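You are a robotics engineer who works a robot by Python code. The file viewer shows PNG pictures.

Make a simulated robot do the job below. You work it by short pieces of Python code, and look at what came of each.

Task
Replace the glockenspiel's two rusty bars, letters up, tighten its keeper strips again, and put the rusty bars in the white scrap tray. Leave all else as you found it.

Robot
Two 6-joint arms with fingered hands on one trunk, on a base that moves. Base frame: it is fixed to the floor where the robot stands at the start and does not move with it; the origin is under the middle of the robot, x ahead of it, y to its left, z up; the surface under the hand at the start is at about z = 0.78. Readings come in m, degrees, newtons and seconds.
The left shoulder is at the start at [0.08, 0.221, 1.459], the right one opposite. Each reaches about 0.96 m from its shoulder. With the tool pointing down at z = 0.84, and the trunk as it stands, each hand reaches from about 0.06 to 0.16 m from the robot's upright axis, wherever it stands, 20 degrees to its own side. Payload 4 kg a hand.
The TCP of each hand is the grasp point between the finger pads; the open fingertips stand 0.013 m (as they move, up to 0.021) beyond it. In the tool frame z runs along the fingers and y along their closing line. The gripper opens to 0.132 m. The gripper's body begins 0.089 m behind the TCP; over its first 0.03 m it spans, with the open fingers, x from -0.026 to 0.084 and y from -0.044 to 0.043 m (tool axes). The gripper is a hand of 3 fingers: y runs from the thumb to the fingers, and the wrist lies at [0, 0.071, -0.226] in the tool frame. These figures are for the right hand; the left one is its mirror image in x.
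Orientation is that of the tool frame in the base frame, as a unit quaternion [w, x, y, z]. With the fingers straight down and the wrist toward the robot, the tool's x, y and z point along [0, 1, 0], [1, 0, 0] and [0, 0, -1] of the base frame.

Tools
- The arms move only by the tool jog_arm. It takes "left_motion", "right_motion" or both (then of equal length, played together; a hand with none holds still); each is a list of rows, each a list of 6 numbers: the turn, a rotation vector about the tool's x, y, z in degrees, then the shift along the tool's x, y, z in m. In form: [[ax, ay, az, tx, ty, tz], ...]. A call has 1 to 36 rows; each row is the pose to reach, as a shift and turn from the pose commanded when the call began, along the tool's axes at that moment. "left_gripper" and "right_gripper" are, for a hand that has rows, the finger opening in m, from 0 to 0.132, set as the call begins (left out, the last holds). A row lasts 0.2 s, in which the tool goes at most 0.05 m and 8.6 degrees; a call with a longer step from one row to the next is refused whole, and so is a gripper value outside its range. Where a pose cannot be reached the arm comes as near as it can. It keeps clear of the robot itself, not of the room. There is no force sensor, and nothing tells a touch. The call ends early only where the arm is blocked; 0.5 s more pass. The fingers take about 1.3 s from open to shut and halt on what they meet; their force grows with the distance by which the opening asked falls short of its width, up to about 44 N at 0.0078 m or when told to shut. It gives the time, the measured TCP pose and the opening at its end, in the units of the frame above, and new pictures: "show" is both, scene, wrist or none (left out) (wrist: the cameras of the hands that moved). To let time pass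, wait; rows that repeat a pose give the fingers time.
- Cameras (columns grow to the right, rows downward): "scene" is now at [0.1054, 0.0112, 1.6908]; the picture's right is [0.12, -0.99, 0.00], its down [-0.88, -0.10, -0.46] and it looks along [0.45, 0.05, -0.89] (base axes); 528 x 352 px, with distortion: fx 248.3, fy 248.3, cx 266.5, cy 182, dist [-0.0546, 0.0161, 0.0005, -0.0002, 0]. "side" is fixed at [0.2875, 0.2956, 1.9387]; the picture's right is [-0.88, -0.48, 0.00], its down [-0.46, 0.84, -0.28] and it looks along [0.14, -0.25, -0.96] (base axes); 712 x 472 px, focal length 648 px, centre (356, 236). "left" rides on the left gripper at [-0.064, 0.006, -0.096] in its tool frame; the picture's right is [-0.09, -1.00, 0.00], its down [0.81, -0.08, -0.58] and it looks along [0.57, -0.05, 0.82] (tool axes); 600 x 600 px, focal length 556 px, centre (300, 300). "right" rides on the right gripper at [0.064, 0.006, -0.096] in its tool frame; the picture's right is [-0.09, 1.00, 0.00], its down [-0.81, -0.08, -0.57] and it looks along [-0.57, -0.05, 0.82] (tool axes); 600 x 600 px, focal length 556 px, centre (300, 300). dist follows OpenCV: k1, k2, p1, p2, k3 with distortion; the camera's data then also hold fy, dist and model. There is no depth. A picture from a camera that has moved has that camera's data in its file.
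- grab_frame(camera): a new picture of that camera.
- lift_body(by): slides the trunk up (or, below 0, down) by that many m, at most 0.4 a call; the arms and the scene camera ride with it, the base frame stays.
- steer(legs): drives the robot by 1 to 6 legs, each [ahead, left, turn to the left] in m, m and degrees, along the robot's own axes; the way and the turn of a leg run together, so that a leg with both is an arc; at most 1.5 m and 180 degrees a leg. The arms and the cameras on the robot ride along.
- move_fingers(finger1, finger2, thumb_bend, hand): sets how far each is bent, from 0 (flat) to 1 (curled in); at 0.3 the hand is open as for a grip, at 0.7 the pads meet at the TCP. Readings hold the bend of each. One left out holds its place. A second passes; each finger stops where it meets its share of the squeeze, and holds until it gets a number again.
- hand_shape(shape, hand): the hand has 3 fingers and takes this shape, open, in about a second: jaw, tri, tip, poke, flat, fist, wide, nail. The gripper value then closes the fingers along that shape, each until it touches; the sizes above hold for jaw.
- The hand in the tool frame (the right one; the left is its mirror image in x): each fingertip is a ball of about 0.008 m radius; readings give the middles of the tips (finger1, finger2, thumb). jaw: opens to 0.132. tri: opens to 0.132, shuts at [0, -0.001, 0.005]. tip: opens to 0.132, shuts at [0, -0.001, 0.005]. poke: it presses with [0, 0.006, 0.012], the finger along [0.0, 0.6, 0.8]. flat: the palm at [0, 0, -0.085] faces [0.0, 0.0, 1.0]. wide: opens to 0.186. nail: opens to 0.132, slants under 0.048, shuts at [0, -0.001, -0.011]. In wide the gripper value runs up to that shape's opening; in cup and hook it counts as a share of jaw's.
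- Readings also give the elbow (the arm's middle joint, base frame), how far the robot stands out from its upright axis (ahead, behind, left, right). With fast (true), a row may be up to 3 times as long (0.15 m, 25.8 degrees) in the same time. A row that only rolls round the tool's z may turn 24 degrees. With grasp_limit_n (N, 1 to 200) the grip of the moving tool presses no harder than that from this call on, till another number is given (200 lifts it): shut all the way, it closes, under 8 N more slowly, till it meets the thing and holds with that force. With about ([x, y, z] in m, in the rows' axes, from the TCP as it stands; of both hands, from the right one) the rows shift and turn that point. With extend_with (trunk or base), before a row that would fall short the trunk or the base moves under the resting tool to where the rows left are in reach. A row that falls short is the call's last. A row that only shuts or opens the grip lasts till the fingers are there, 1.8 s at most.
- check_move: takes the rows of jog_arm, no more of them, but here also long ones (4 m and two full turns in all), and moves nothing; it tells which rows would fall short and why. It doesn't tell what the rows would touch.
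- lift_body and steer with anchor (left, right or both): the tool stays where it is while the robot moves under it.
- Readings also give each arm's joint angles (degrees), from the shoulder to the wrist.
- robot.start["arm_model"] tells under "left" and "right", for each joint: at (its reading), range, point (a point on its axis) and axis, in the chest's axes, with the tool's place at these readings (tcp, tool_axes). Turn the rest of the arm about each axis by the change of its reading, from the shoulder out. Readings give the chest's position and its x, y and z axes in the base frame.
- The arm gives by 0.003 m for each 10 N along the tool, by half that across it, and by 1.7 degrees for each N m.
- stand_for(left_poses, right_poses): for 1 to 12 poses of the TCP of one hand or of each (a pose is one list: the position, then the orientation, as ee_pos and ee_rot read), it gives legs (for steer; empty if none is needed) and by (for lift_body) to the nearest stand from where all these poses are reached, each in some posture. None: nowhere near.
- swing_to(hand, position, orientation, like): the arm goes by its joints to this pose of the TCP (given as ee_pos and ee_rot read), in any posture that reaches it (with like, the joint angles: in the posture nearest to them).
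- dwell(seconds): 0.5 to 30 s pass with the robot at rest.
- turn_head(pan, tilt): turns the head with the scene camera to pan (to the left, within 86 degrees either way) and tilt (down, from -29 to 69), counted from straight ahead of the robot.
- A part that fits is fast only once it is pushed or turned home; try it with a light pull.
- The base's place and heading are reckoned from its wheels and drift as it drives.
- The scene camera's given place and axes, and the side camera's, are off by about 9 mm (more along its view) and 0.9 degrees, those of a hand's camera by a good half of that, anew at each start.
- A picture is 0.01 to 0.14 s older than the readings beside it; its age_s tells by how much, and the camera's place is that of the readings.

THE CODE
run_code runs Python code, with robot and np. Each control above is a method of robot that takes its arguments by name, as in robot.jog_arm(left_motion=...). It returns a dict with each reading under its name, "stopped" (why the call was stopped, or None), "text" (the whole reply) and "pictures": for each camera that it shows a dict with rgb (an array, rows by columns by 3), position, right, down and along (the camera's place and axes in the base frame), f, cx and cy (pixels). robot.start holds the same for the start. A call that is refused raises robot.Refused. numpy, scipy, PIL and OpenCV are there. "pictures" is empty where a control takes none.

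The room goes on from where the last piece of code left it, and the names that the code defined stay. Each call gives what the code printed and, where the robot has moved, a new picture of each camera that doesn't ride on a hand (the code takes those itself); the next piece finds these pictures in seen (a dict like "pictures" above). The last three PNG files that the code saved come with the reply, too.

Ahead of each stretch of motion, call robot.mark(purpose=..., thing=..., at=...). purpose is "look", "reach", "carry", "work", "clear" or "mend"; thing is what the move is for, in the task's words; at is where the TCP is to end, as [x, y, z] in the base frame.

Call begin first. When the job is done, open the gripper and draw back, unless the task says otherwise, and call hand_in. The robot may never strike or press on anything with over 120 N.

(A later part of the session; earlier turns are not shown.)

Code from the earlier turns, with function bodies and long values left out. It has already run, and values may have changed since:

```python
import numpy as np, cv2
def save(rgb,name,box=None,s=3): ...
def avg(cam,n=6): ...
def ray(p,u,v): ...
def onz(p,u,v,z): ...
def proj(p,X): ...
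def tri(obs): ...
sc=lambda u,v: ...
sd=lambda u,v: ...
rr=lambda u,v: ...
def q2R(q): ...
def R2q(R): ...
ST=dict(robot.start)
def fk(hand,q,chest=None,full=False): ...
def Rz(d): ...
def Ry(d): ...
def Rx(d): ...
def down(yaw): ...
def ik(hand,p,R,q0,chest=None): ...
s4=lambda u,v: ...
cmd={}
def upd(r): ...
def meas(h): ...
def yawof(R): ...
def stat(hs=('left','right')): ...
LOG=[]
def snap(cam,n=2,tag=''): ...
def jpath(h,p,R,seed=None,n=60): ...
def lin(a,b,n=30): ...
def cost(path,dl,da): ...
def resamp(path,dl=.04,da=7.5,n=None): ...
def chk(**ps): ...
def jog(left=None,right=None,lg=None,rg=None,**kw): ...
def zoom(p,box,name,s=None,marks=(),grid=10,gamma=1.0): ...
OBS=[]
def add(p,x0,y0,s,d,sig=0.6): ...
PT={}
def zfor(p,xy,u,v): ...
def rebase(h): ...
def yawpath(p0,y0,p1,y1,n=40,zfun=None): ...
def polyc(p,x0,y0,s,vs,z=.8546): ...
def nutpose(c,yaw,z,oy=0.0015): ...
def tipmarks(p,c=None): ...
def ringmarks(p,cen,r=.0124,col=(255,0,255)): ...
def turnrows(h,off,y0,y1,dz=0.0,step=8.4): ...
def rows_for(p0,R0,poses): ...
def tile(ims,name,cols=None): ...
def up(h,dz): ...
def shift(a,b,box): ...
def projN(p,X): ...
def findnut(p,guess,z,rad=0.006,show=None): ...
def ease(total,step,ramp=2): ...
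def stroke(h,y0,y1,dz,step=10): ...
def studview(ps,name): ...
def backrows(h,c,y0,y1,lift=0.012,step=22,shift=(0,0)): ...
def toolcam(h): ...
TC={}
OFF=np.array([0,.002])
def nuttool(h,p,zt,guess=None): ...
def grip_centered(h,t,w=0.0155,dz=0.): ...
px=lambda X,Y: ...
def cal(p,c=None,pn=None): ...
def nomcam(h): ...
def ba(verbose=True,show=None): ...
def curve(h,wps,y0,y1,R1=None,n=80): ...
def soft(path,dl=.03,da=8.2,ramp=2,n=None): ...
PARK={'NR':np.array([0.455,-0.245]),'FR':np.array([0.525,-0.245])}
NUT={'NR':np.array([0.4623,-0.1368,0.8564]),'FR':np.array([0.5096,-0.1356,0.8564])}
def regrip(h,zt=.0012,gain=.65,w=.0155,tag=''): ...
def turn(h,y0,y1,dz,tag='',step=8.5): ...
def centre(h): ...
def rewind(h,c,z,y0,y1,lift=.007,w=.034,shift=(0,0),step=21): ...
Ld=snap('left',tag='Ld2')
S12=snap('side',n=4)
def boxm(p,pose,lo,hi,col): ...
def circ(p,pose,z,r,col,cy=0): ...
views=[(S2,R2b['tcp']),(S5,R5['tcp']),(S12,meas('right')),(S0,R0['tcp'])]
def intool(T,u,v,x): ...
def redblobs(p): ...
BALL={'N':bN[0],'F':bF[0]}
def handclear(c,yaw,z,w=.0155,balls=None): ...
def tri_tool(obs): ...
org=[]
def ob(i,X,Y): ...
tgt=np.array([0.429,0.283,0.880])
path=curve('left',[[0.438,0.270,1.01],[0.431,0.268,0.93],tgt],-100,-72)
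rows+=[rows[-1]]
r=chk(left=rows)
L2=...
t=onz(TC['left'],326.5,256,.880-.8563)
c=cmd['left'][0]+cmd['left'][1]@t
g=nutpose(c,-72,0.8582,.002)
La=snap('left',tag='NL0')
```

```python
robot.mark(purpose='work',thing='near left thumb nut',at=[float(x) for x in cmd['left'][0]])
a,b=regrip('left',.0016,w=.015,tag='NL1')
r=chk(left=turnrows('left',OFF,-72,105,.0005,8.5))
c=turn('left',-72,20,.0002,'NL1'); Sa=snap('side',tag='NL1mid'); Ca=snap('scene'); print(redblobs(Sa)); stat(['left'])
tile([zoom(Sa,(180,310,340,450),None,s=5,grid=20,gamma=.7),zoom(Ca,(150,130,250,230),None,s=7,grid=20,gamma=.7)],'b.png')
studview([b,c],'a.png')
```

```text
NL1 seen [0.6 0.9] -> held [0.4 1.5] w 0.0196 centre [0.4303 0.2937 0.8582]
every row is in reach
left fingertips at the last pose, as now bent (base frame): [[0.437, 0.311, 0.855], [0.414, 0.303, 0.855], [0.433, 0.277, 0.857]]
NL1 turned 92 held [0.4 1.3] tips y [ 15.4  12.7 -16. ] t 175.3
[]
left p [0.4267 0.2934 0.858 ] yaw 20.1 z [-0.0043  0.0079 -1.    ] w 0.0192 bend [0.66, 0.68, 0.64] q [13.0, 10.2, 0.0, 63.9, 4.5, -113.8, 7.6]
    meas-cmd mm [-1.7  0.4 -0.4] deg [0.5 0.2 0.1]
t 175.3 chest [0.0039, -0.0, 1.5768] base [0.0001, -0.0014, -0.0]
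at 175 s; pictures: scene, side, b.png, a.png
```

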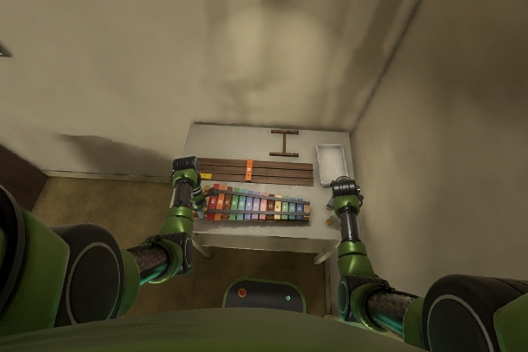

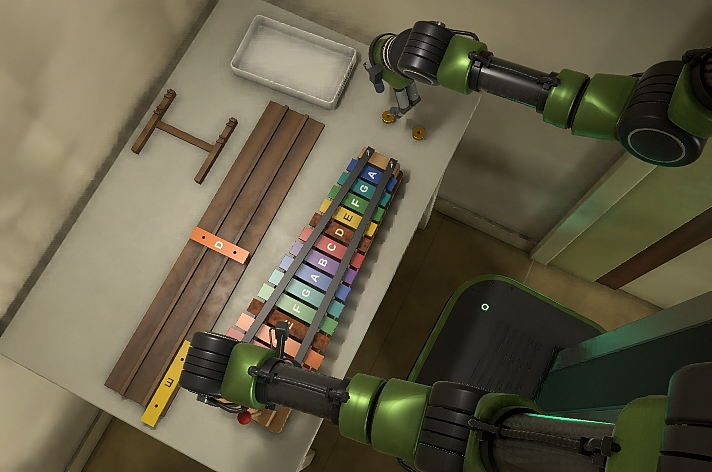

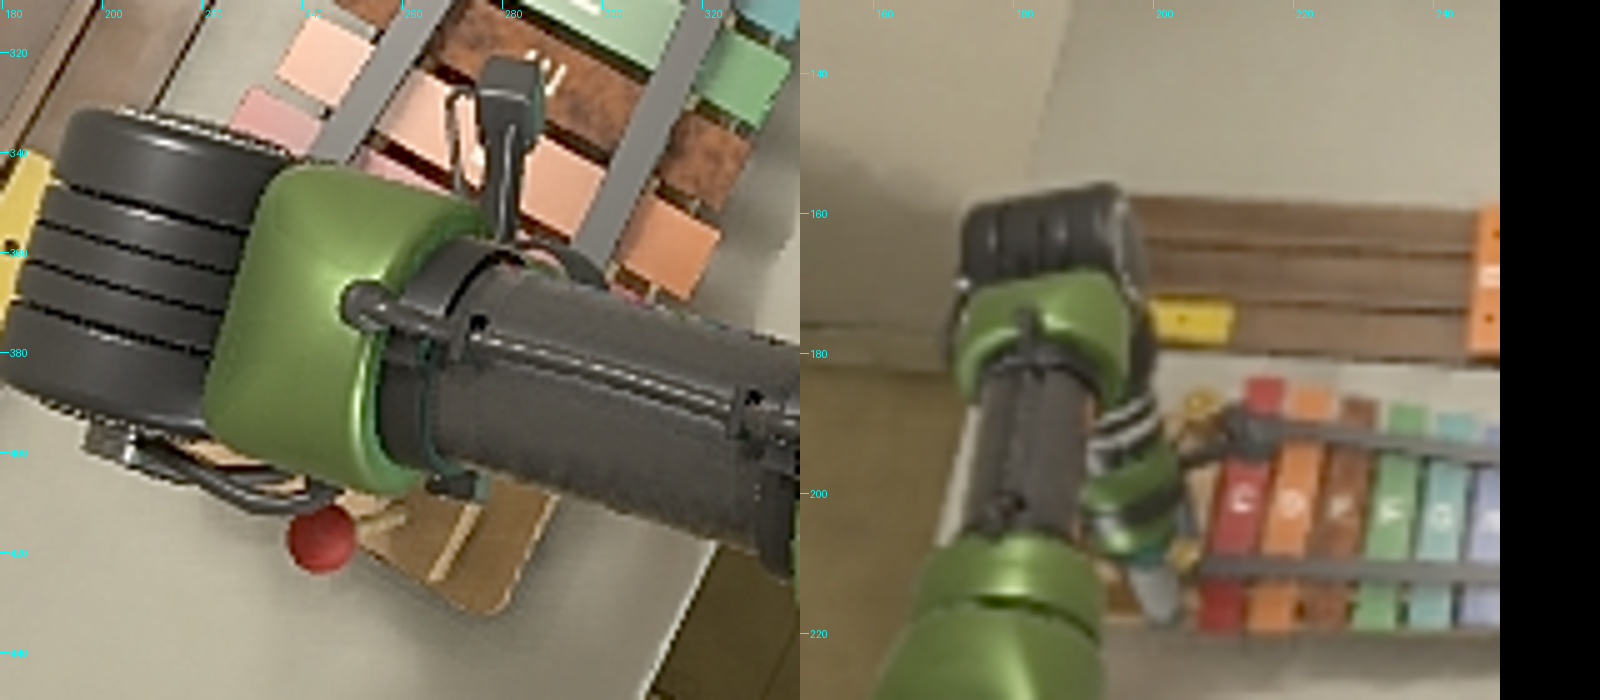

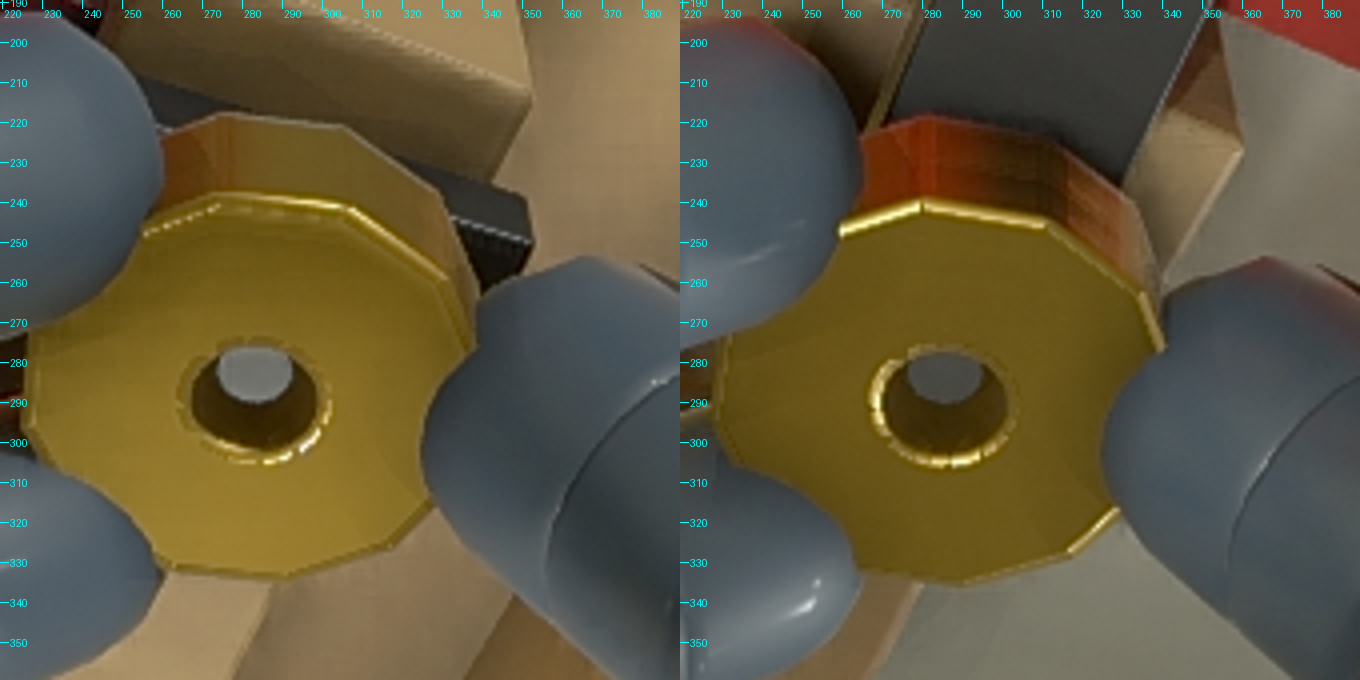

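```python
c=turn('left',20,105,.0003,'NL1'); tot=177; Sa=snap('side',tag='NL1end'); Ca=snap('scene'); stat(['left'])
cen=centre('left')
rewind('left',cen,0.8577+tot/360e3,105,-72,lift=.003,w=.032,shift=(0,-.0015),step=20)
Sb=snap('side',tag='NL2'); stat(['left'])
La=snap('left'); print(nuttool('left',La,.0012))
tile([zoom(s,(170,320,330,460),None,s=5,grid=20,gamma=.7) for s in(Sa,Sb)],'b.png')
studview([c,La],'a.png'); zoom(c,(0,0,600,600),'c.png',s=1.5,grid=50)
```

```text
NL1 turned 85 held [0.7 0.8] tips y [ 13.9  12.7 -16. ] t 177.9
left p [0.4269 0.2909 0.8581] yaw 104.9 z [-0.0059 -0.0008 -1.    ] w 0.0192 bend [0.67, 0.68, 0.64] q [22.9, -0.6, 0.0, 77.0, 39.7, -84.8, 75.3]
    meas-cmd mm [-3.9 -0.9 -0.6] deg [-0.   0.3 -0.1]
t 177.9 chest [0.0015, -0.0006, 1.5761] base [0.0001, -0.0014, -0.0]
left p [0.4289 0.2969 0.8584] yaw -72.1 z [ 0.0073  0.0052 -1.    ] w 0.0324 bend [0.6, 0.6, 0.6] q [1.2, 0.8, 0.0, 75.6, -38.2, -89.7, -68.3]
    meas-cmd mm [-0.8  1.3  0.2] deg [ 0.3 -0.4 -0.1]
t 182.2 chest [0.003, -0.0003, 1.5762] base [0.0001, -0.0014, -0.0]
(array([-0.0001,  0.002 ,  0.0012]), array([282.3175, 288.2788]), np.float64(0.9673956281333215))
at 182 s; pictures: scene, side, b.png, a.png, c.png
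```

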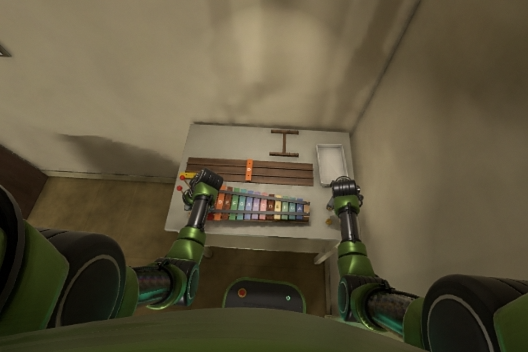

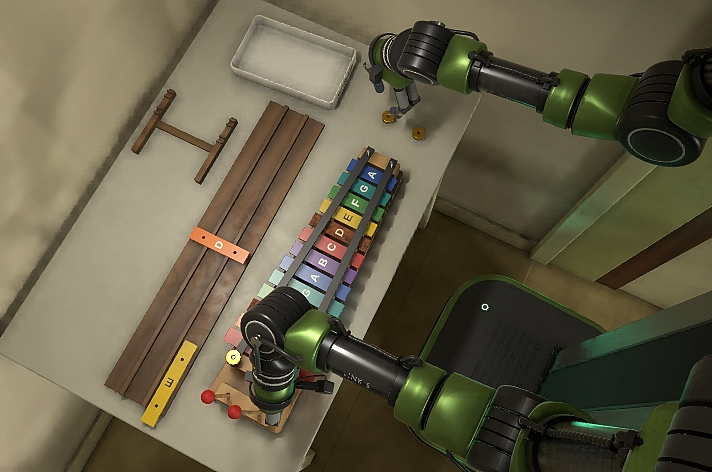

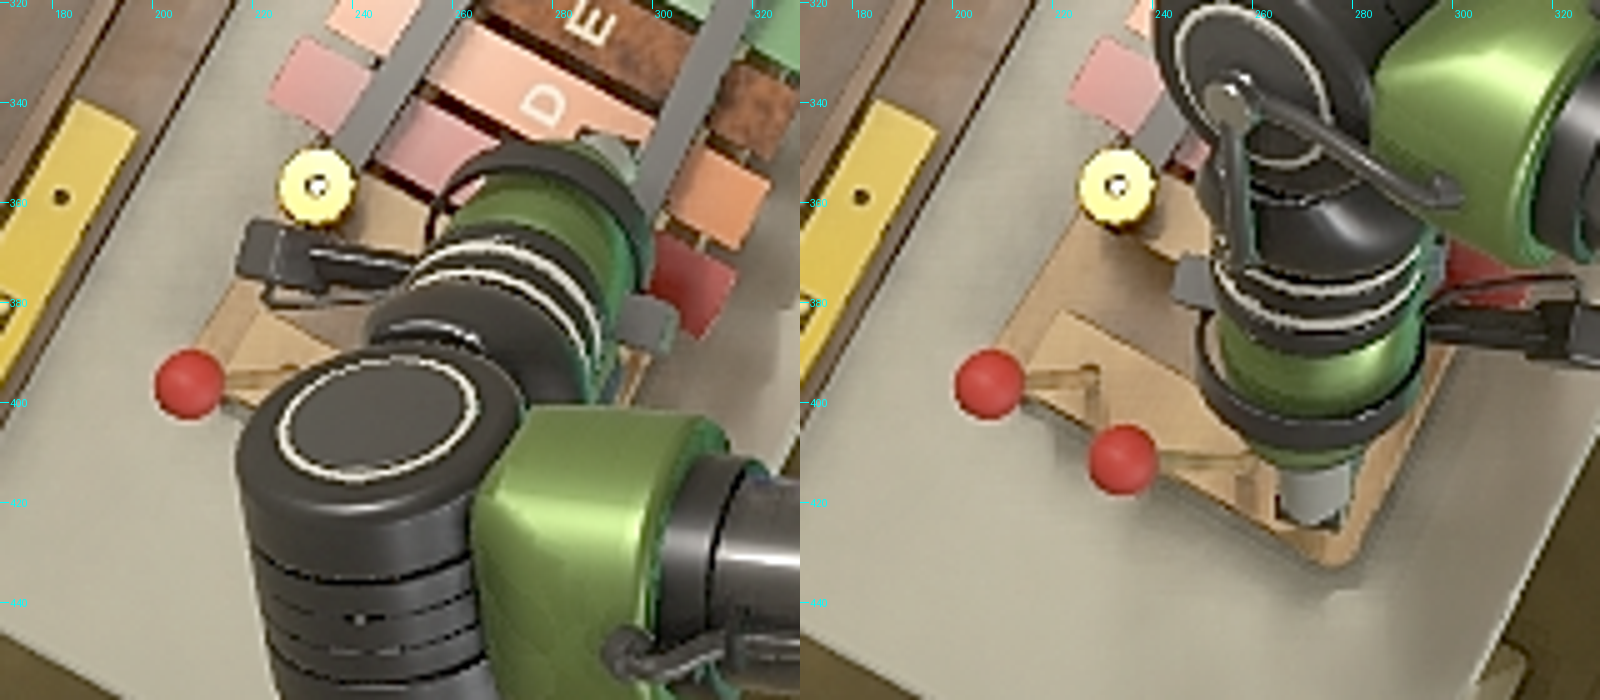

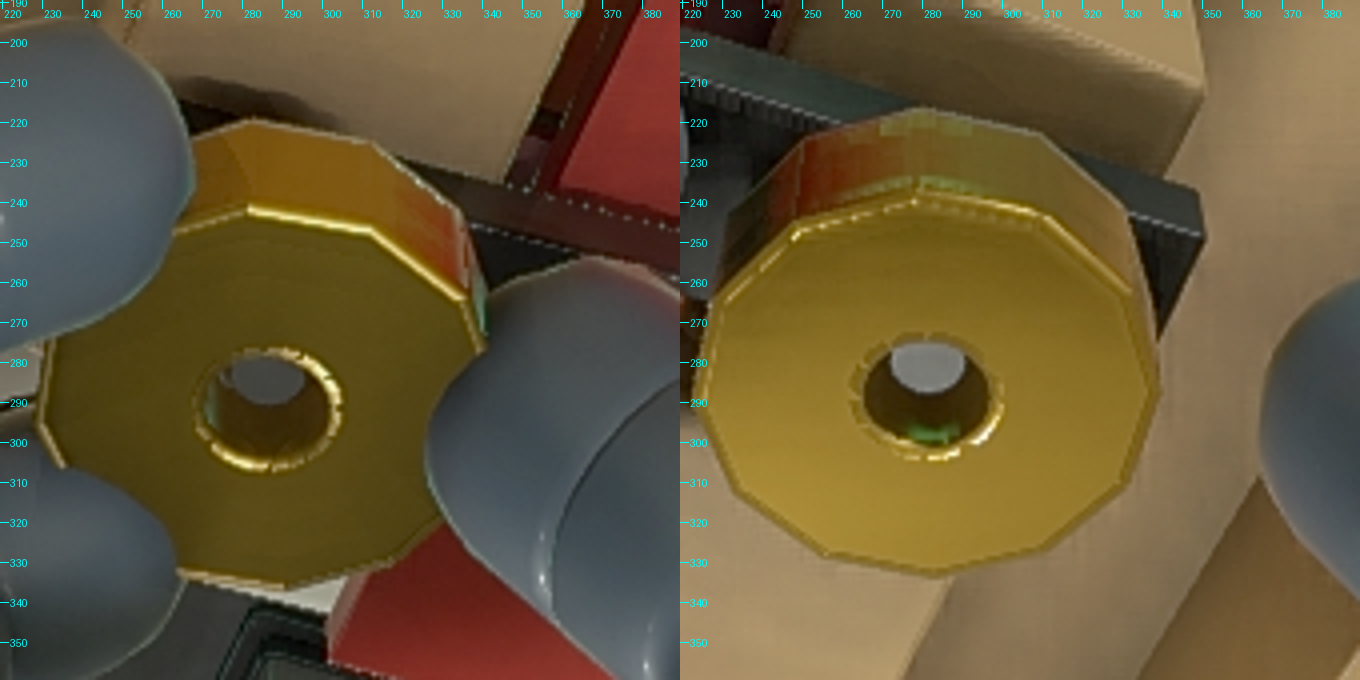

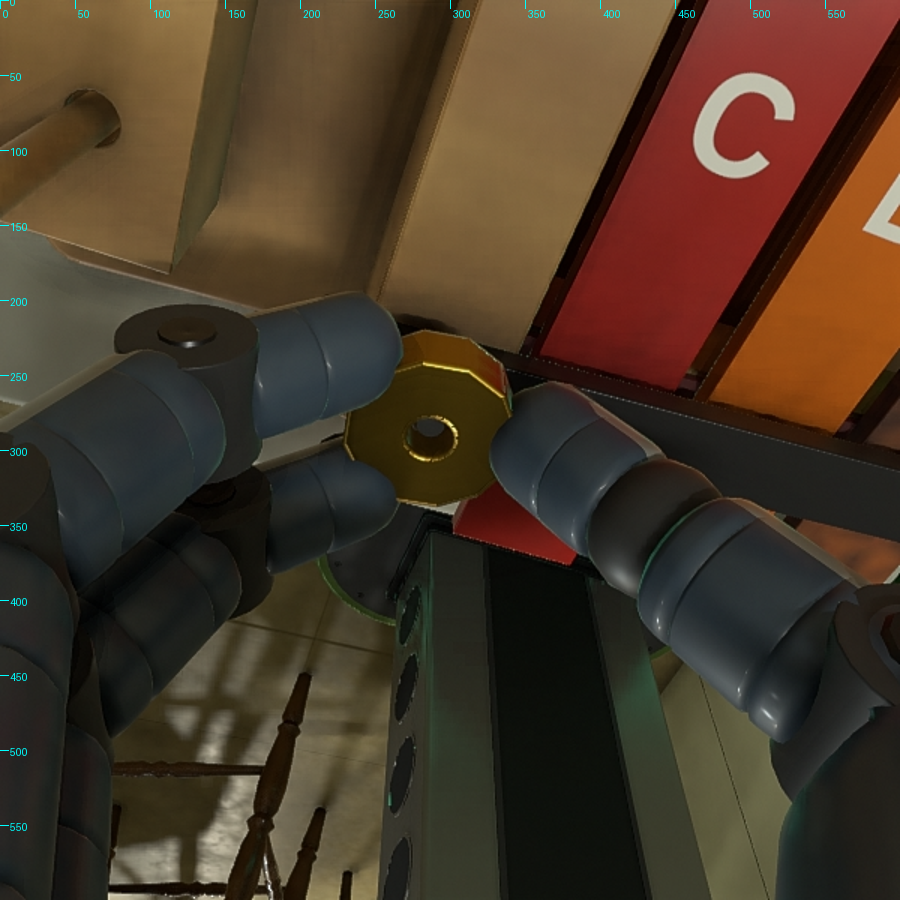

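```python
Lp=[p for p in LOG if p['cam']=='left'][-7:]
for p in Lp: print(p['tag'],round(yawof(p['tcp'][1])),np.round(p['tips'][:,1]*1000,1),findnut(p,PT['nutNL'],.857)[0])
byt={}
for p in Lp: byt.setdefault(p['tag'],[]).append(p)
pA=byt['NL1b'][0];pB,pC=byt['NL1c']
OBS+=[('nutNL',byt['NL0'][0],286.0,290.3,.5),('nutNL',pA,283.0,289.8,.5),('nutNL',pB,285.4,290.4,.7),('nutNL',pC,286.4,290.8,.7)]
add(pC,0,0,1.5,dict(holeN=(92,118)),2.)
ba(show=['nutNL','nutFL','holeN','Eh1','Eh2'])
for p,uv in((pA,(283,289.8)),(pB,(285.4,291)),(pC,(286.4,291.8))): print(onz(TC['left'],*uv,.0014))
cC=cal(pC)
for b in(BALL['N'],onz(cal(Sb),234.3,411.5,.994)): print(b,proj(cC,PT['holeN']),proj(cC,PT['holeN']+(b-PT['holeN'])*.1))
```

```text
L2 -72 [ 24.5  23.6 -25.2] [327.8697 256.5665]
NL0 -72 [ 24.5  23.6 -25.2] [287.1506 290.331 ]
NL1a -72 [ 24.5  23.6 -25.2] [287.158  290.3378]
NL1b -72 [ 16.3  14.5 -16. ] [283.9451 289.2757]
NL1c 20 [ 15.4  12.7 -16. ] [285.2143 290.4584]
NL1c 105 [ 13.9  12.7 -16. ] [287.2029 291.5773]
 -72 [ 23.9  25.1 -24.5] [282.3616 288.3123]
  tip right [-1.5 -4.6]
  tip right [-0.7 -0.1]
  tip right [0.9 1.7]
  tip left [ 0.2 -3.8]
  tip left [-0.1  1.2]
  tip left [0.9 2.4]
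cost 37.896871229479025
left [ 0.7393 -1.2136 -2.4957] [ 0.0242  0.5462 -0.4325]
right [-0.66   -2.2583 -3.098 ] [ 0.0689  0.0046 -0.0655]
side [-0.454   2.1923  5.1757] [ 0.3205 -0.3003 -0.1003]
scene [  1.7149   0.14   -17.7005] [-0.4017  0.9971  0.0806]
{'right': array([ 0.0677,  0.0057, -0.0972]), 'left': array([-0.0665,  0.0055, -0.0973])}
nutNL [0.4281 0.2928 0.859 ]
nutFL [0.5252 0.2948 0.8588]
holeN [0.4457 0.3498 0.8346]
Eh1 [0.6144 0.341  0.7951]
Eh2 [0.6105 0.428  0.7937]
[0.0001 0.0018 0.0014]
[0.0004 0.0013 0.0014]
[0.0006 0.001  0.0014]
[0.438  0.3593 0.9943] [60.9338 78.2515] [ 24.8736 102.1638]
[0.4528 0.3585 0.994 ] [60.9338 78.2515] [26.1343 94.5929]
at 182 s; pictures: none, as the robot has not moved
```

```python
BIAS={'left':np.array([.0013,-.0002,0]),'right':np.zeros(3)}
_nt=nuttool
def nuttool(h,p,zt,guess=None):
    t,uv,s=_nt(h,p,zt,guess); return t-BIAS[h],uv,s
def balls():
    s=snap('side',n=1); a=s['rgb'].astype(int); m=((a[...,0]>70)&(a[...,0]>2.2*a[...,1])&(a[...,0]>2.2*a[...,2])).astype(np.uint8); m[:380]=0; m[:,270:]=0
    n,l,st,ce=cv2.connectedComponentsWithStats(m); return [tuple(np.round(ce[i],1).tolist()) for i in range(1,n) if st[i,4]>40]
out=[]; y0=-72
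for k in(2,3,4):
    a,b=regrip('left',w=.015,tag='NL%d'%k,gain=.75)
    out.append(turn('left',y0,103,.0005,'NL%d'%k)); tot+=103-y0; print('  meas-cmd',np.round((meas('left')[0]-cmd['left'][0])*1000,1))
    cen=centre('left'); y0=-78
    rewind('left',cen,0.8577+tot/360e3,103,y0,lift=.002,w=.029,shift=(-.0005,-.002),step=16)
    print('  balls',balls(),tot)
studview(out+[snap('left')],'a.png')
```

```text
NL2 seen [-1.6  2.2] -> held [0.7 2.2] w 0.0199 centre [0.4291 0.2932 0.8582]
NL2 turned 175 held [0.  1.1] tips y [ 14.7  14.5 -15.6] t 188.8
  meas-cmd [-1.6  0.3 -1.4]
  balls [(207.6, 396.4), (234.0, 411.5)] 352
NL3 seen [-1.2  3.1] -> held [0.9 1.6] w 0.0187 centre [0.4284 0.2923 0.8587]
NL3 turned 181 held [0.2 1.4] tips y [ 14.3  15.  -15.5] t 200.3
  meas-cmd [ 0.2  1.2 -0.5]
  balls [(207.6, 396.4), (234.0, 411.5)] 533
NL4 seen [0.1 2.3] -> held [0.3 2. ] w 0.0189 centre [0.4286 0.2921 0.8592]
NL4 turned 181 held [-0.3  2.1] tips y [ 14.   15.3 -14.6] t 211.7
  meas-cmd [-0.4  1.6  1.1]
  balls [(207.6, 396.4), (234.0, 411.5)] 714
at 216 s; pictures: scene, side, a.png
```

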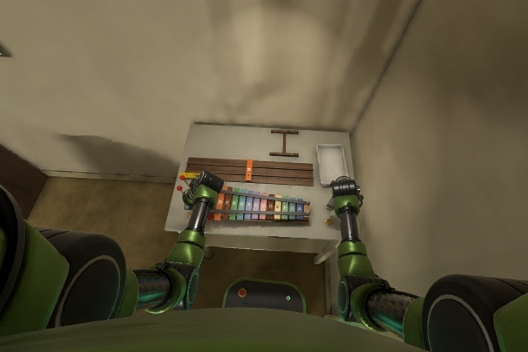

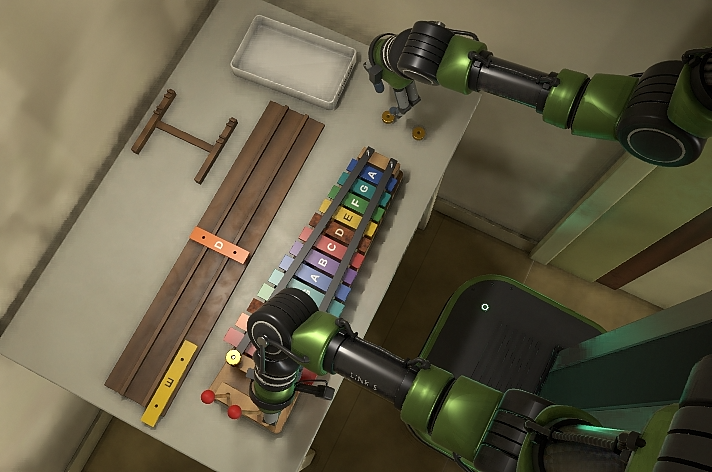

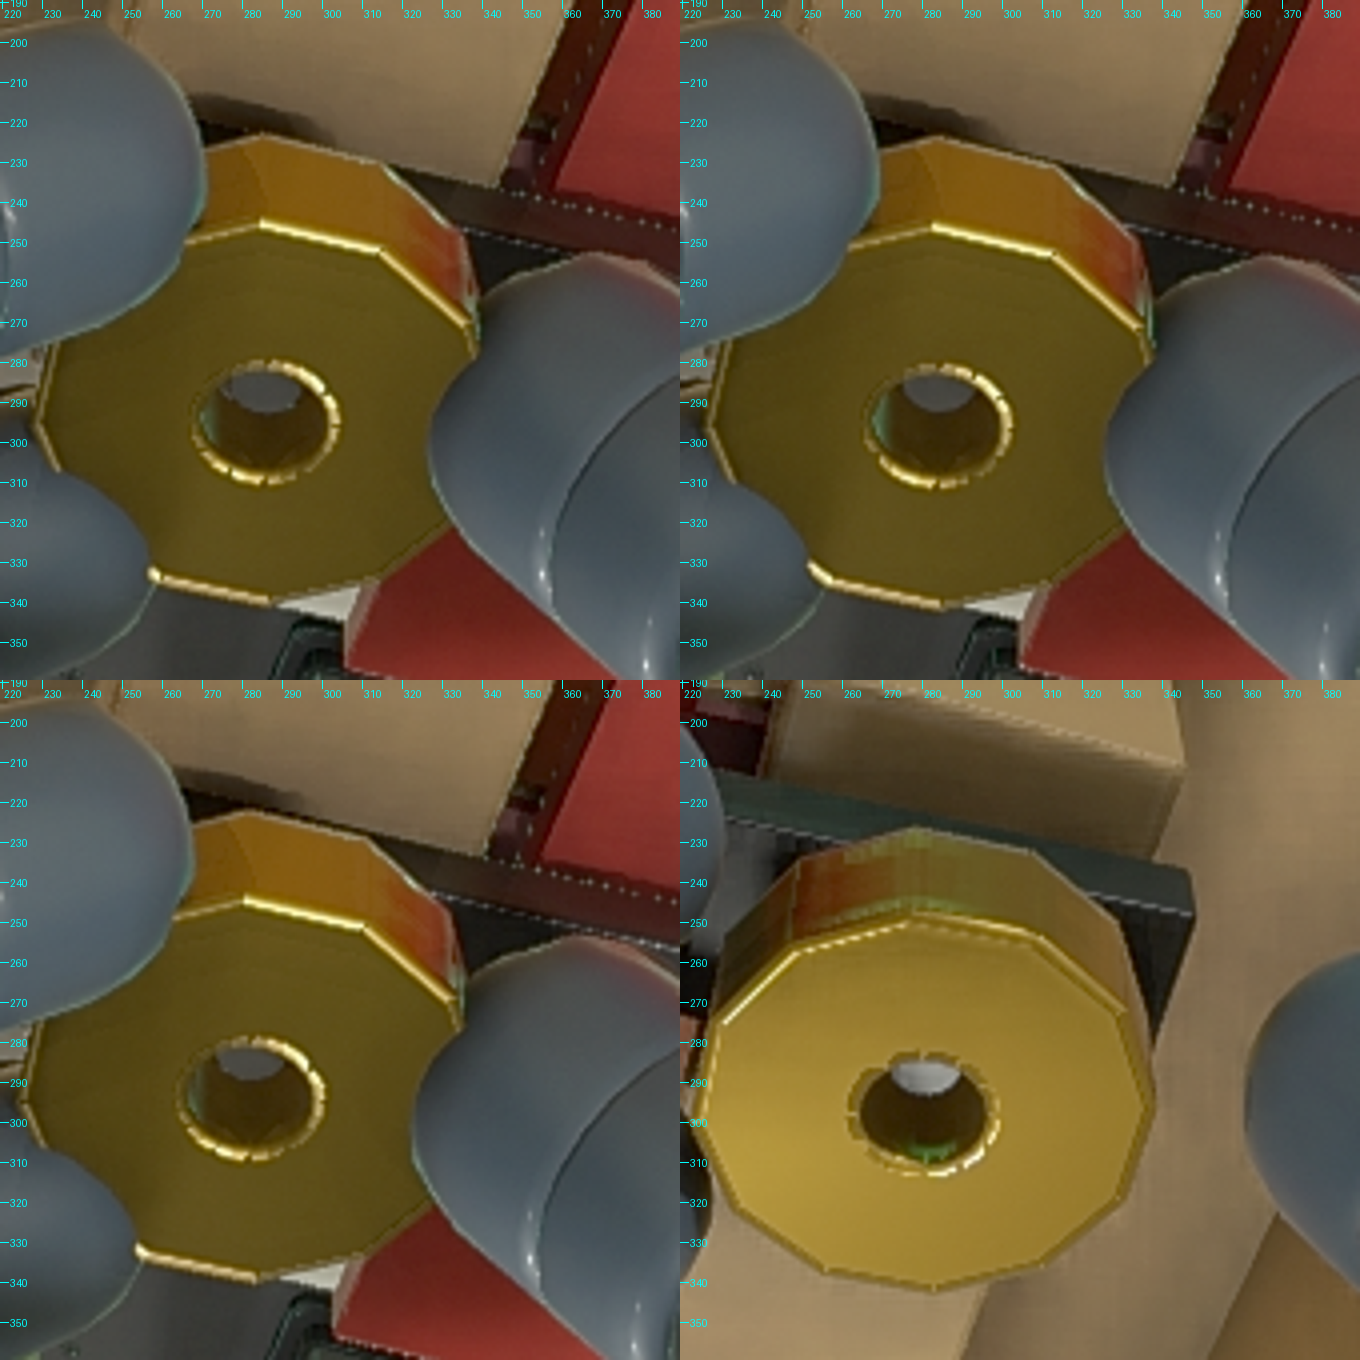

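```python
out=[]
for k in(5,6,7,8):
    a,b=regrip('left',w=.015,tag='NL%d'%k,gain=.5)
    out.append(turn('left',y0,107,.0005,'NL%d'%k)); tot+=107-y0; print('  meas-cmd',np.round((meas('left')[0]-cmd['left'][0])*1000,1),tot)
    if k==8: break
    cen=centre('left'); y0=-80
    rewind('left',cen,0.8577+tot/360e3,107,y0,lift=.0015,w=.029,shift=(-.0005,-.0015),step=16)
    print('  balls',balls())
jog(left=[up('left',.002),up('left',.0035),up('left',.0035)]); stat(['left'])
d=snap('left',tag='NL8d'); print(balls())
tile([zoom(p,(180,130,420,400),None,s=3,grid=20,gamma=.7) for p in(out[-2],out[-1],d)],'a.png',2)
```

```text
NL5 seen [0.9 2.1] -> held [0.7 2.1] w 0.0203 centre [0.429  0.2922 0.8597]
NL5 turned 185 held [-0.1  1.5] tips y [ 14.1  13.8 -14.7] t 223.2
  meas-cmd [-1.3  1.6 -1.2] 899
  balls [(207.6, 396.4), (234.0, 411.5)]
NL6 seen [0.5 0.7] -> held [0.6 1.6] w 0.0192 centre [0.4292 0.2928 0.8602]
NL6 turned 187 held [-0.1  1.5] tips y [ 14.   14.5 -16.3] t 235.1
  meas-cmd [-1.8  0.5  0.5] 1086
  balls [(207.6, 396.4), (234.0, 411.5)]
NL7 seen [0.1 2.1] -> held [0.5 2.1] w 0.018 centre [0.4292 0.2928 0.8607]
NL7 turned 187 held [-0.2  1.9] tips y [ 14.9  15.  -15.1] t 246.7
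  meas-cmd [-1.5 -0.3  0.3] 1273
  balls [(207.6, 396.4), (234.0, 411.5)]
NL8 seen [0.5 2.4] -> held [0.5 2.3] w 0.0169 centre [0.4295 0.2927 0.8612]
NL8 turned 187 held [-0.4  1.8] tips y [ 15.8  15.2 -16.2] t 258.1
  meas-cmd [-1.6 -0.4 -0. ] 1460
left p [0.4289 0.292  0.8651] yaw 106.8 z [ 0.0011  0.0062 -1.    ] w 0.017 bend [0.65, 0.66, 0.65] q [22.7, -1.7, 0.0, 79.4, 39.6, -84.1, 77.5]
    meas-cmd mm [-1.2  1.3 -0.1] deg [ 0.4 -0.1 -0.2]
t 259.3 chest [0.0041, 0.0013, 1.5763] base [0.0001, -0.0014, -0.0]
[(207.6, 396.4)]
at 259 s; pictures: scene, side, a.png
```

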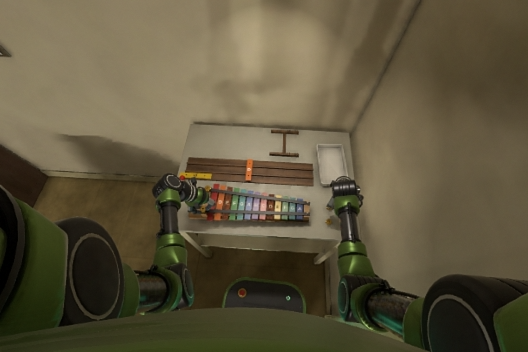

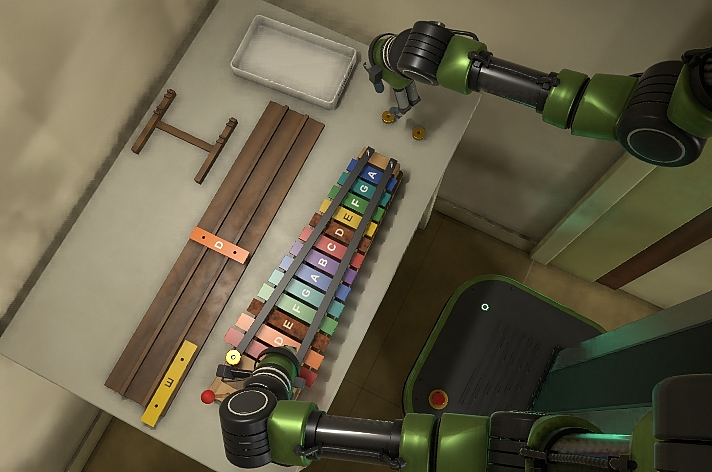

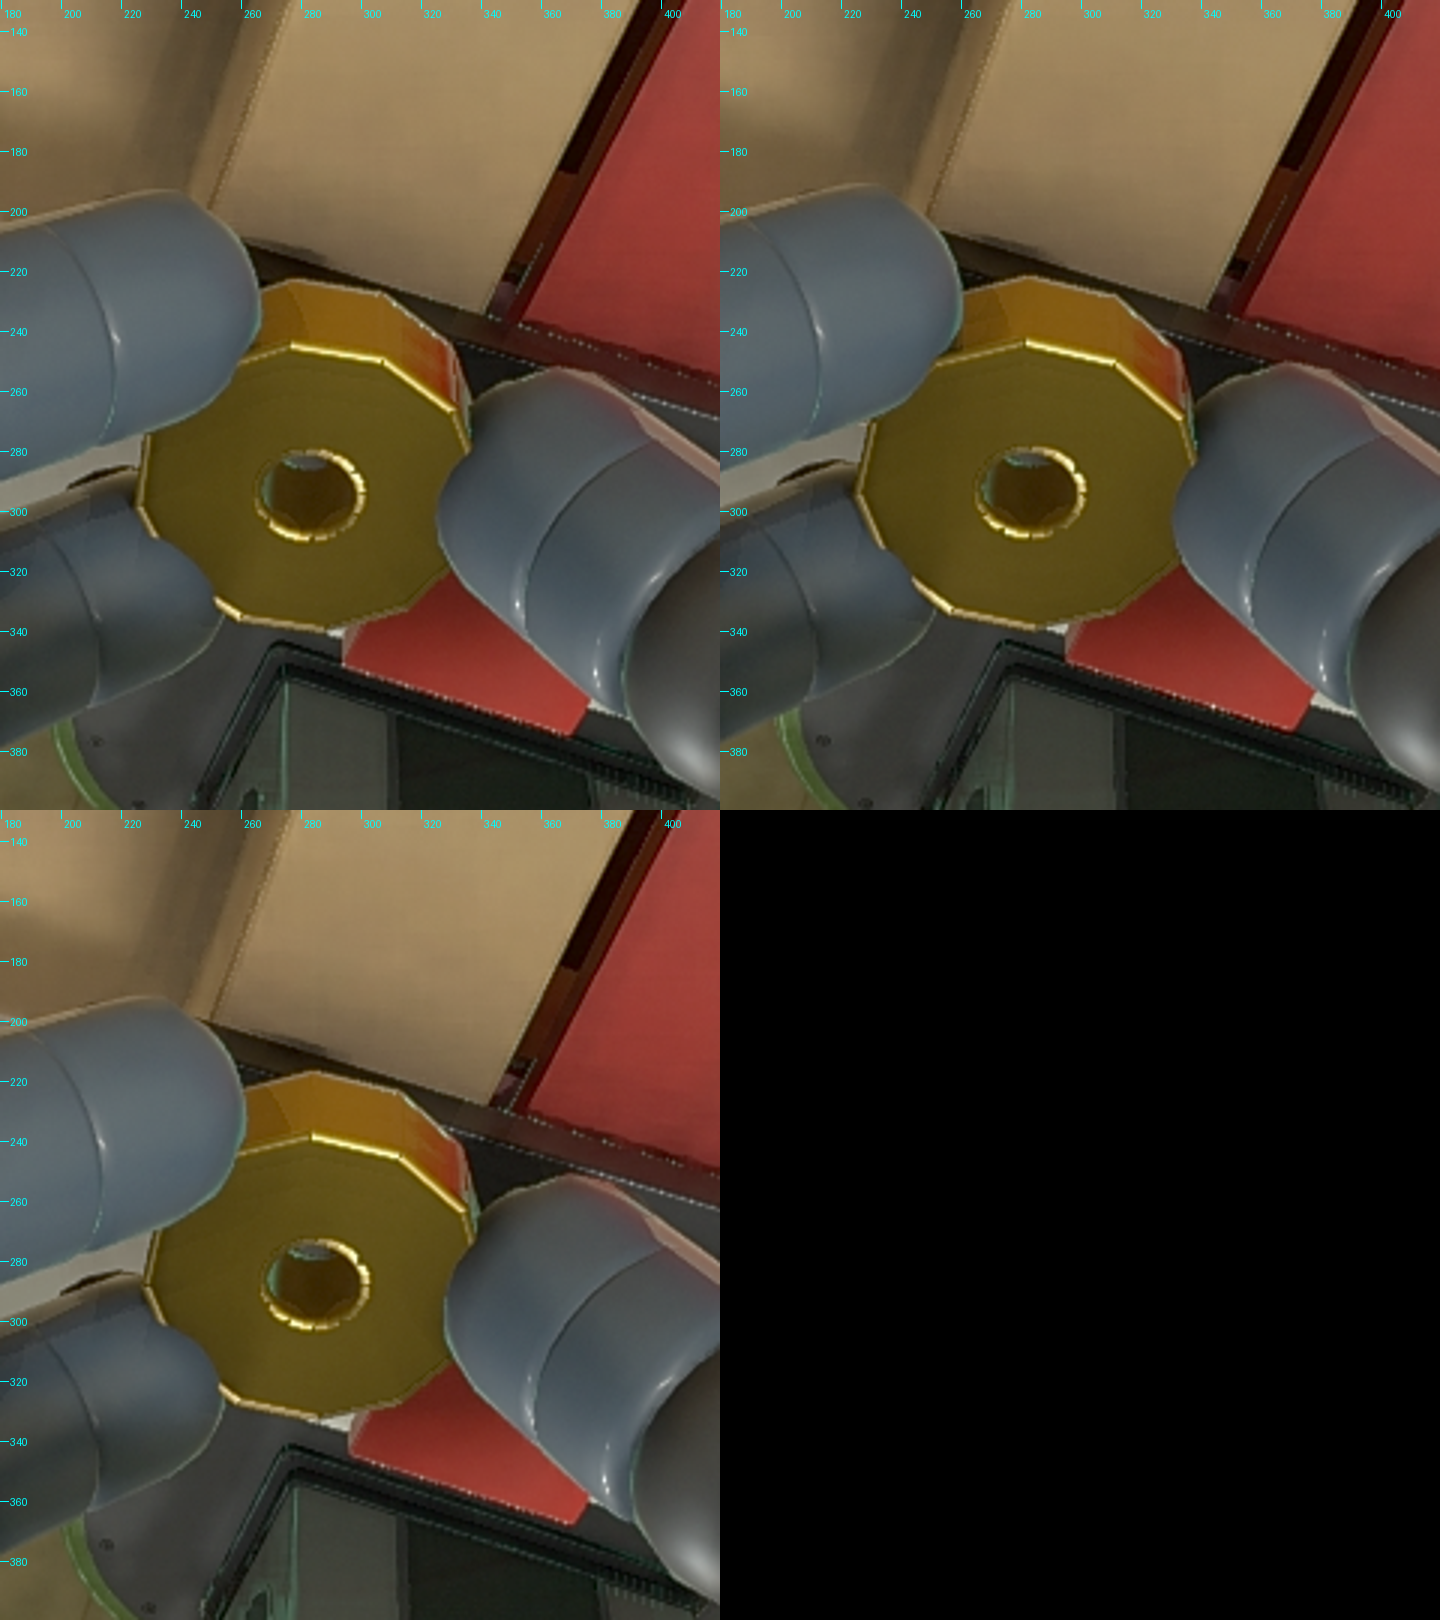

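```python
cen=centre('left')
rewind('left',cen,0.8615,107,-35,lift=.0015,w=.029,shift=(-.0005,-.0015),step=16)
a,b=regrip('left',w=.0145,tag='NL9',gain=.5)
c=turn('left',-35,105,.001,'NL9'); tot+=140
jog(left=[up('left',.002),up('left',.0035),up('left',.0035)]); stat(['left'])
d=snap('left',tag='NL9d'); print(balls())
tile([zoom(p,(180,130,420,400),None,s=3,grid=20,gamma=.7) for p in(c,d)],'a.png',2)
```

```text
NL9 seen [0.4 1.8] -> held [0.5 2.5] w 0.0191 centre [0.4296 0.2929 0.8615]
NL9 turned 140 held [0.6 2.2] tips y [ 14.2  15.1 -14.6] t 268.5
left p [0.4293 0.2916 0.8678] yaw 104.8 z [ 0.0049  0.0087 -1.    ] w 0.0189 bend [0.66, 0.67, 0.65] q [22.7, -1.4, 0.0, 79.5, 39.3, -85.5, 76.1]
    meas-cmd mm [-0.8  0.7  1.8] deg [ 0.5 -0.3 -0.2]
t 269.3 chest [0.003, 0.0002, 1.5771] base [0.0001, -0.0014, -0.0]
[(207.5, 396.4)]
at 269 s; pictures: scene, side, a.png
```

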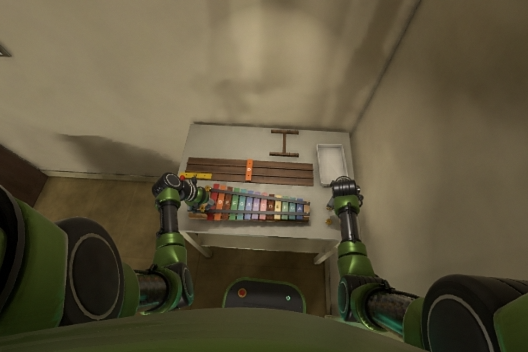

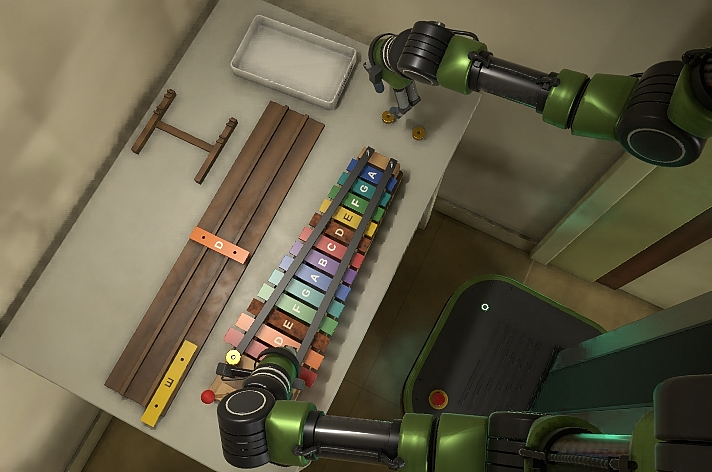

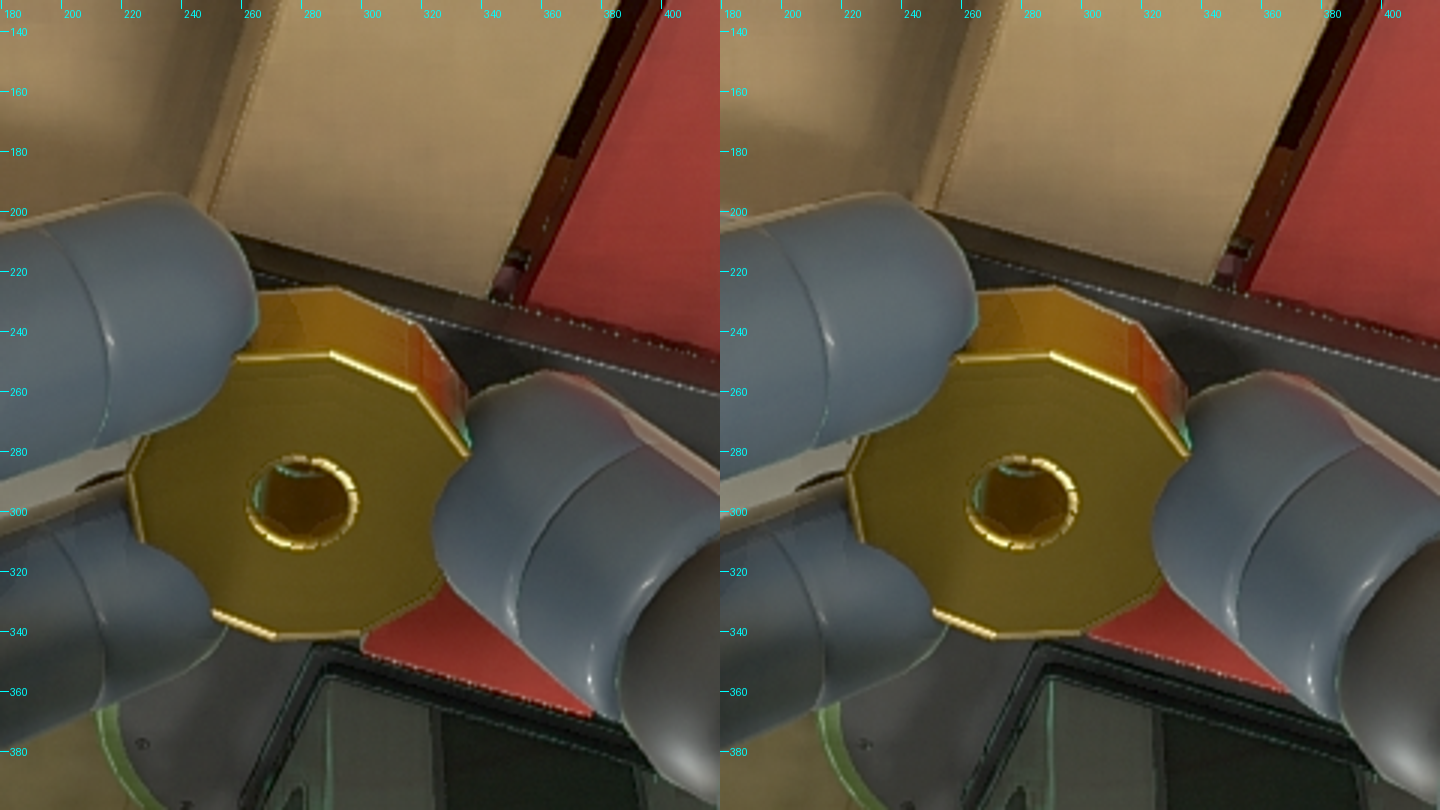

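```python
BALL['N']=onz(cal(S12),234,411.5,.994)
def segd(X,a,b):
    t=np.clip((X-a)@(b-a)/((b-a)@(b-a)),0,1); return np.linalg.norm(X-(a+t[:,None]*(b-a)),axis=1)
def clearance(h,rows,w=.0155,chest=None,q=None,quiet=False):
    sx=1 if h=='left' else -1; k=(w-.0155)*.28; tipy=w/2+.017
    boxes={'thumb':([-.012,-max(.0565+k,tipy),-.06],[.012,-.02,.013]),'fing':([-.023,.02,-.06],[.023,max(.051+k,tipy),.013]),'body':([-.02,-.04,-.14],[.02,.042,-.06]),'body2':([-.03,-.025,-.14],[.03,.03,-.085]),
           'block':([.03,-.008,-.134],[.047,.008,-.103]),'cam':([-.088,-.01,-.14],[-.03,.024,-.08])}
    q=np.array(ST[h+'_joint angles']) if q is None else q; worst=(1e9,); qs=[]
    M=[];rad=[]
    for m,hole in(('N',PT['holeN']),('F',PT['holeF'])):
        M+=[hole+(BALL[m]-hole)*s for s in np.linspace(0,1,25)]; rad+=[.003]*24+[.011]
    M=np.array(M);rad=np.array(rad); emax=0
    for i,(p,R) in enumerate(rows):
        q,e=ik(h,p,R,q,chest); qs.append(q); emax=max(emax,e); J=fk(h,q,chest,True)[2]
        X=(M-p)@R*[sx,1,1]; ds={n:(np.linalg.norm(X-np.clip(X,lo,hi),axis=1)-rad).min() for n,(lo,hi) in boxes.items()}
        ds['neck']=(segd(M,p+R@[0,.01,-.155],p+R@[0,.071,-.226])-rad-.035).min(); ds['wrist']=(np.linalg.norm(M-J[5],axis=1)-rad-.062).min(); ds['fore']=(segd(M,J[3],J[5])-rad-.045).min()
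        n=min(ds,key=ds.get)
        if ds[n]<worst[0]: worst=(ds[n],n,i)
        if not quiet: print(i,np.round(p,3),round(yawof(R)),n,round(ds[n]*1000),np.round(q).astype(int),round(e,2))
    print('worst mm',round(worst[0]*1000,1),worst[1:],'ik err',round(emax,2)); return qs
PARK['NL']=np.array([0.41,0.435]);PARK['FL']=np.array([0.505,0.44])
p=cmd['left'][0]; tgt=np.r_[PARK['NL'],0.7948]
rows=[up('left',.005),up('left',.011)]
cmd0=cmd['left']; cmd['left']=rows[-1]
path=curve('left',[[0.40,0.28,0.888],[0.365,0.32,0.885],[0.365,0.385,0.865],[0.40,0.43,0.835],np.r_[PARK['NL'],0.801]],105,165)
cmd['left']=cmd0
rows+=soft(path,.025)+[(np.r_[PARK['NL'],.797],down(165)),(tgt,down(165))]
clearance('left',rows); r=chk(left=rows)
print(onz(cal(Ld),510,498,.78),onz(cal(Ld),597,0,.78),[onz(cal(S12),*uv,.78) for uv in((298,471),(215,471),(433,200))])
```

```text
0 [0.43  0.291 0.871] 105 fing 6 [ 23  -1   0  79  40 -86  77] 0.0
1 [0.43  0.291 0.877] 105 fing 7 [ 23  -1   0  80  40 -87  77] 0.0
2 [0.424 0.287 0.88 ] 106 fing 15 [ 23  -2   0  82  40 -86  79] 0.0
3 [0.41  0.281 0.886] 110 cam 19 [ 23  -6   0  87  40 -85  82] 0.0
4 [0.388 0.285 0.888] 116 cam 3 [ 25 -10   0  91  40 -83  86] 0.0
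5 [0.372 0.302 0.887] 121 cam 0 [ 29 -11   0  92  40 -82  86] 0.0
6 [0.365 0.324 0.884] 127 cam 4 [ 34 -12   0  92  41 -81  86] 0.0
7 [0.365 0.347 0.879] 132 cam 30 [ 37 -10   0  90  41 -79  87] 0.0
8 [0.365 0.37  0.871] 137 thumb 31 [ 40  -9   0  87  41 -77  88] 0.0
9 [0.366 0.392 0.862] 143 thumb 29 [ 43  -7   0  84  41 -73  89] 0.0
10 [0.378 0.41  0.853] 148 thumb 30 [ 44  -4   0  80  42 -70  92] 0.0
11 [0.393 0.425 0.843] 153 thumb 34 [ 43  -1   0  75  42 -65  94] 0.0
12 [0.405 0.433 0.824] 160 body 43 [ 43   1   0  68  43 -57  97] 0.0
13 [0.409 0.435 0.809] 163 body 46 [ 42   2   0  64  44 -52  98] 0.0
14 [0.41  0.435 0.801] 165 body2 47 [ 42   3   0  62  45 -50  98] 0.0
15 [0.41  0.435 0.797] 165 body2 47 [ 42   4   0  60  45 -49  97] 0.0
16 [0.41  0.435 0.795] 165 body2 47 [ 42   4   0  60  45 -49  97] 0.0
worst mm 0.0 ('cam', 5) ik err 0.0
every row is in reach
left fingertips at the last pose, as now bent (base frame): [[0.397, 0.452, 0.792], [0.391, 0.429, 0.791], [0.423, 0.433, 0.794]]
[0.9272 0.489  0.78  ] [0.4404 0.4678 0.78  ] [array([0.3458, 0.4025, 0.78  ]), array([0.4675, 0.47  , 0.78  ]), array([ 0.3675, -0.1364,  0.78  ])]
at 269 s; pictures: scene, side
```

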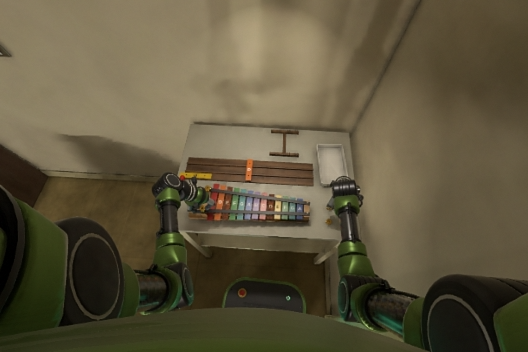

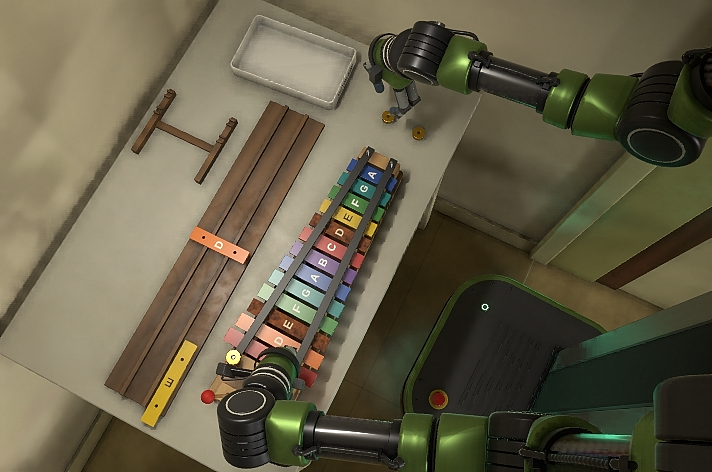

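```python
PARK['NL']=np.array([0.402,0.418]);PARK['FL']=np.array([0.505,0.425])
tgt=np.r_[PARK['NL'],0.7948]
rows=[up('left',.005),up('left',.011)]
cmd0=cmd['left']; cmd['left']=rows[-1]
path=curve('left',[[0.39,0.273,0.888],[0.343,0.305,0.885],[0.343,0.365,0.868],[0.385,0.412,0.84],np.r_[PARK['NL'],0.802]],105,165)
cmd['left']=cmd0
rows+=soft(path,.025)+[(np.r_[PARK['NL'],.797],down(165)),(tgt,down(165))]
qs=clearance('left',rows,quiet=True); r=chk(left=rows)
if 'every' in r['text']:
    robot.mark(purpose='carry',thing='near left thumb nut',at=[float(x) for x in tgt])
    jog(left=rows); stat(['left'])
    Lp_=snap('left',tag='parkNL'); zoom(Lp_,(0,0,600,600),'a.png',s=2,grid=50,gamma=.8)
```

```text
worst mm 6.4 ('fing', 0) ik err 0.0
every row is in reach
left fingertips at the last pose, as now bent (base frame): [[0.389, 0.435, 0.791], [0.383, 0.412, 0.791], [0.415, 0.415, 0.793]]
left p [0.4003 0.4195 0.7945] yaw 165.0 z [ 0.0004  0.0028 -1.    ] w 0.0189 bend [0.67, 0.67, 0.65] q [40.7, -0.2, 0.0, 65.0, 44.6, -49.0, 98.7]
    meas-cmd mm [-1.7  1.5 -0.3] deg [ 0.2 -0.   0. ]
t 273.4 chest [0.0029, 0.0004, 1.5771] base [0.0001, -0.0014, -0.0]
at 273 s; pictures: scene, side, a.png
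```

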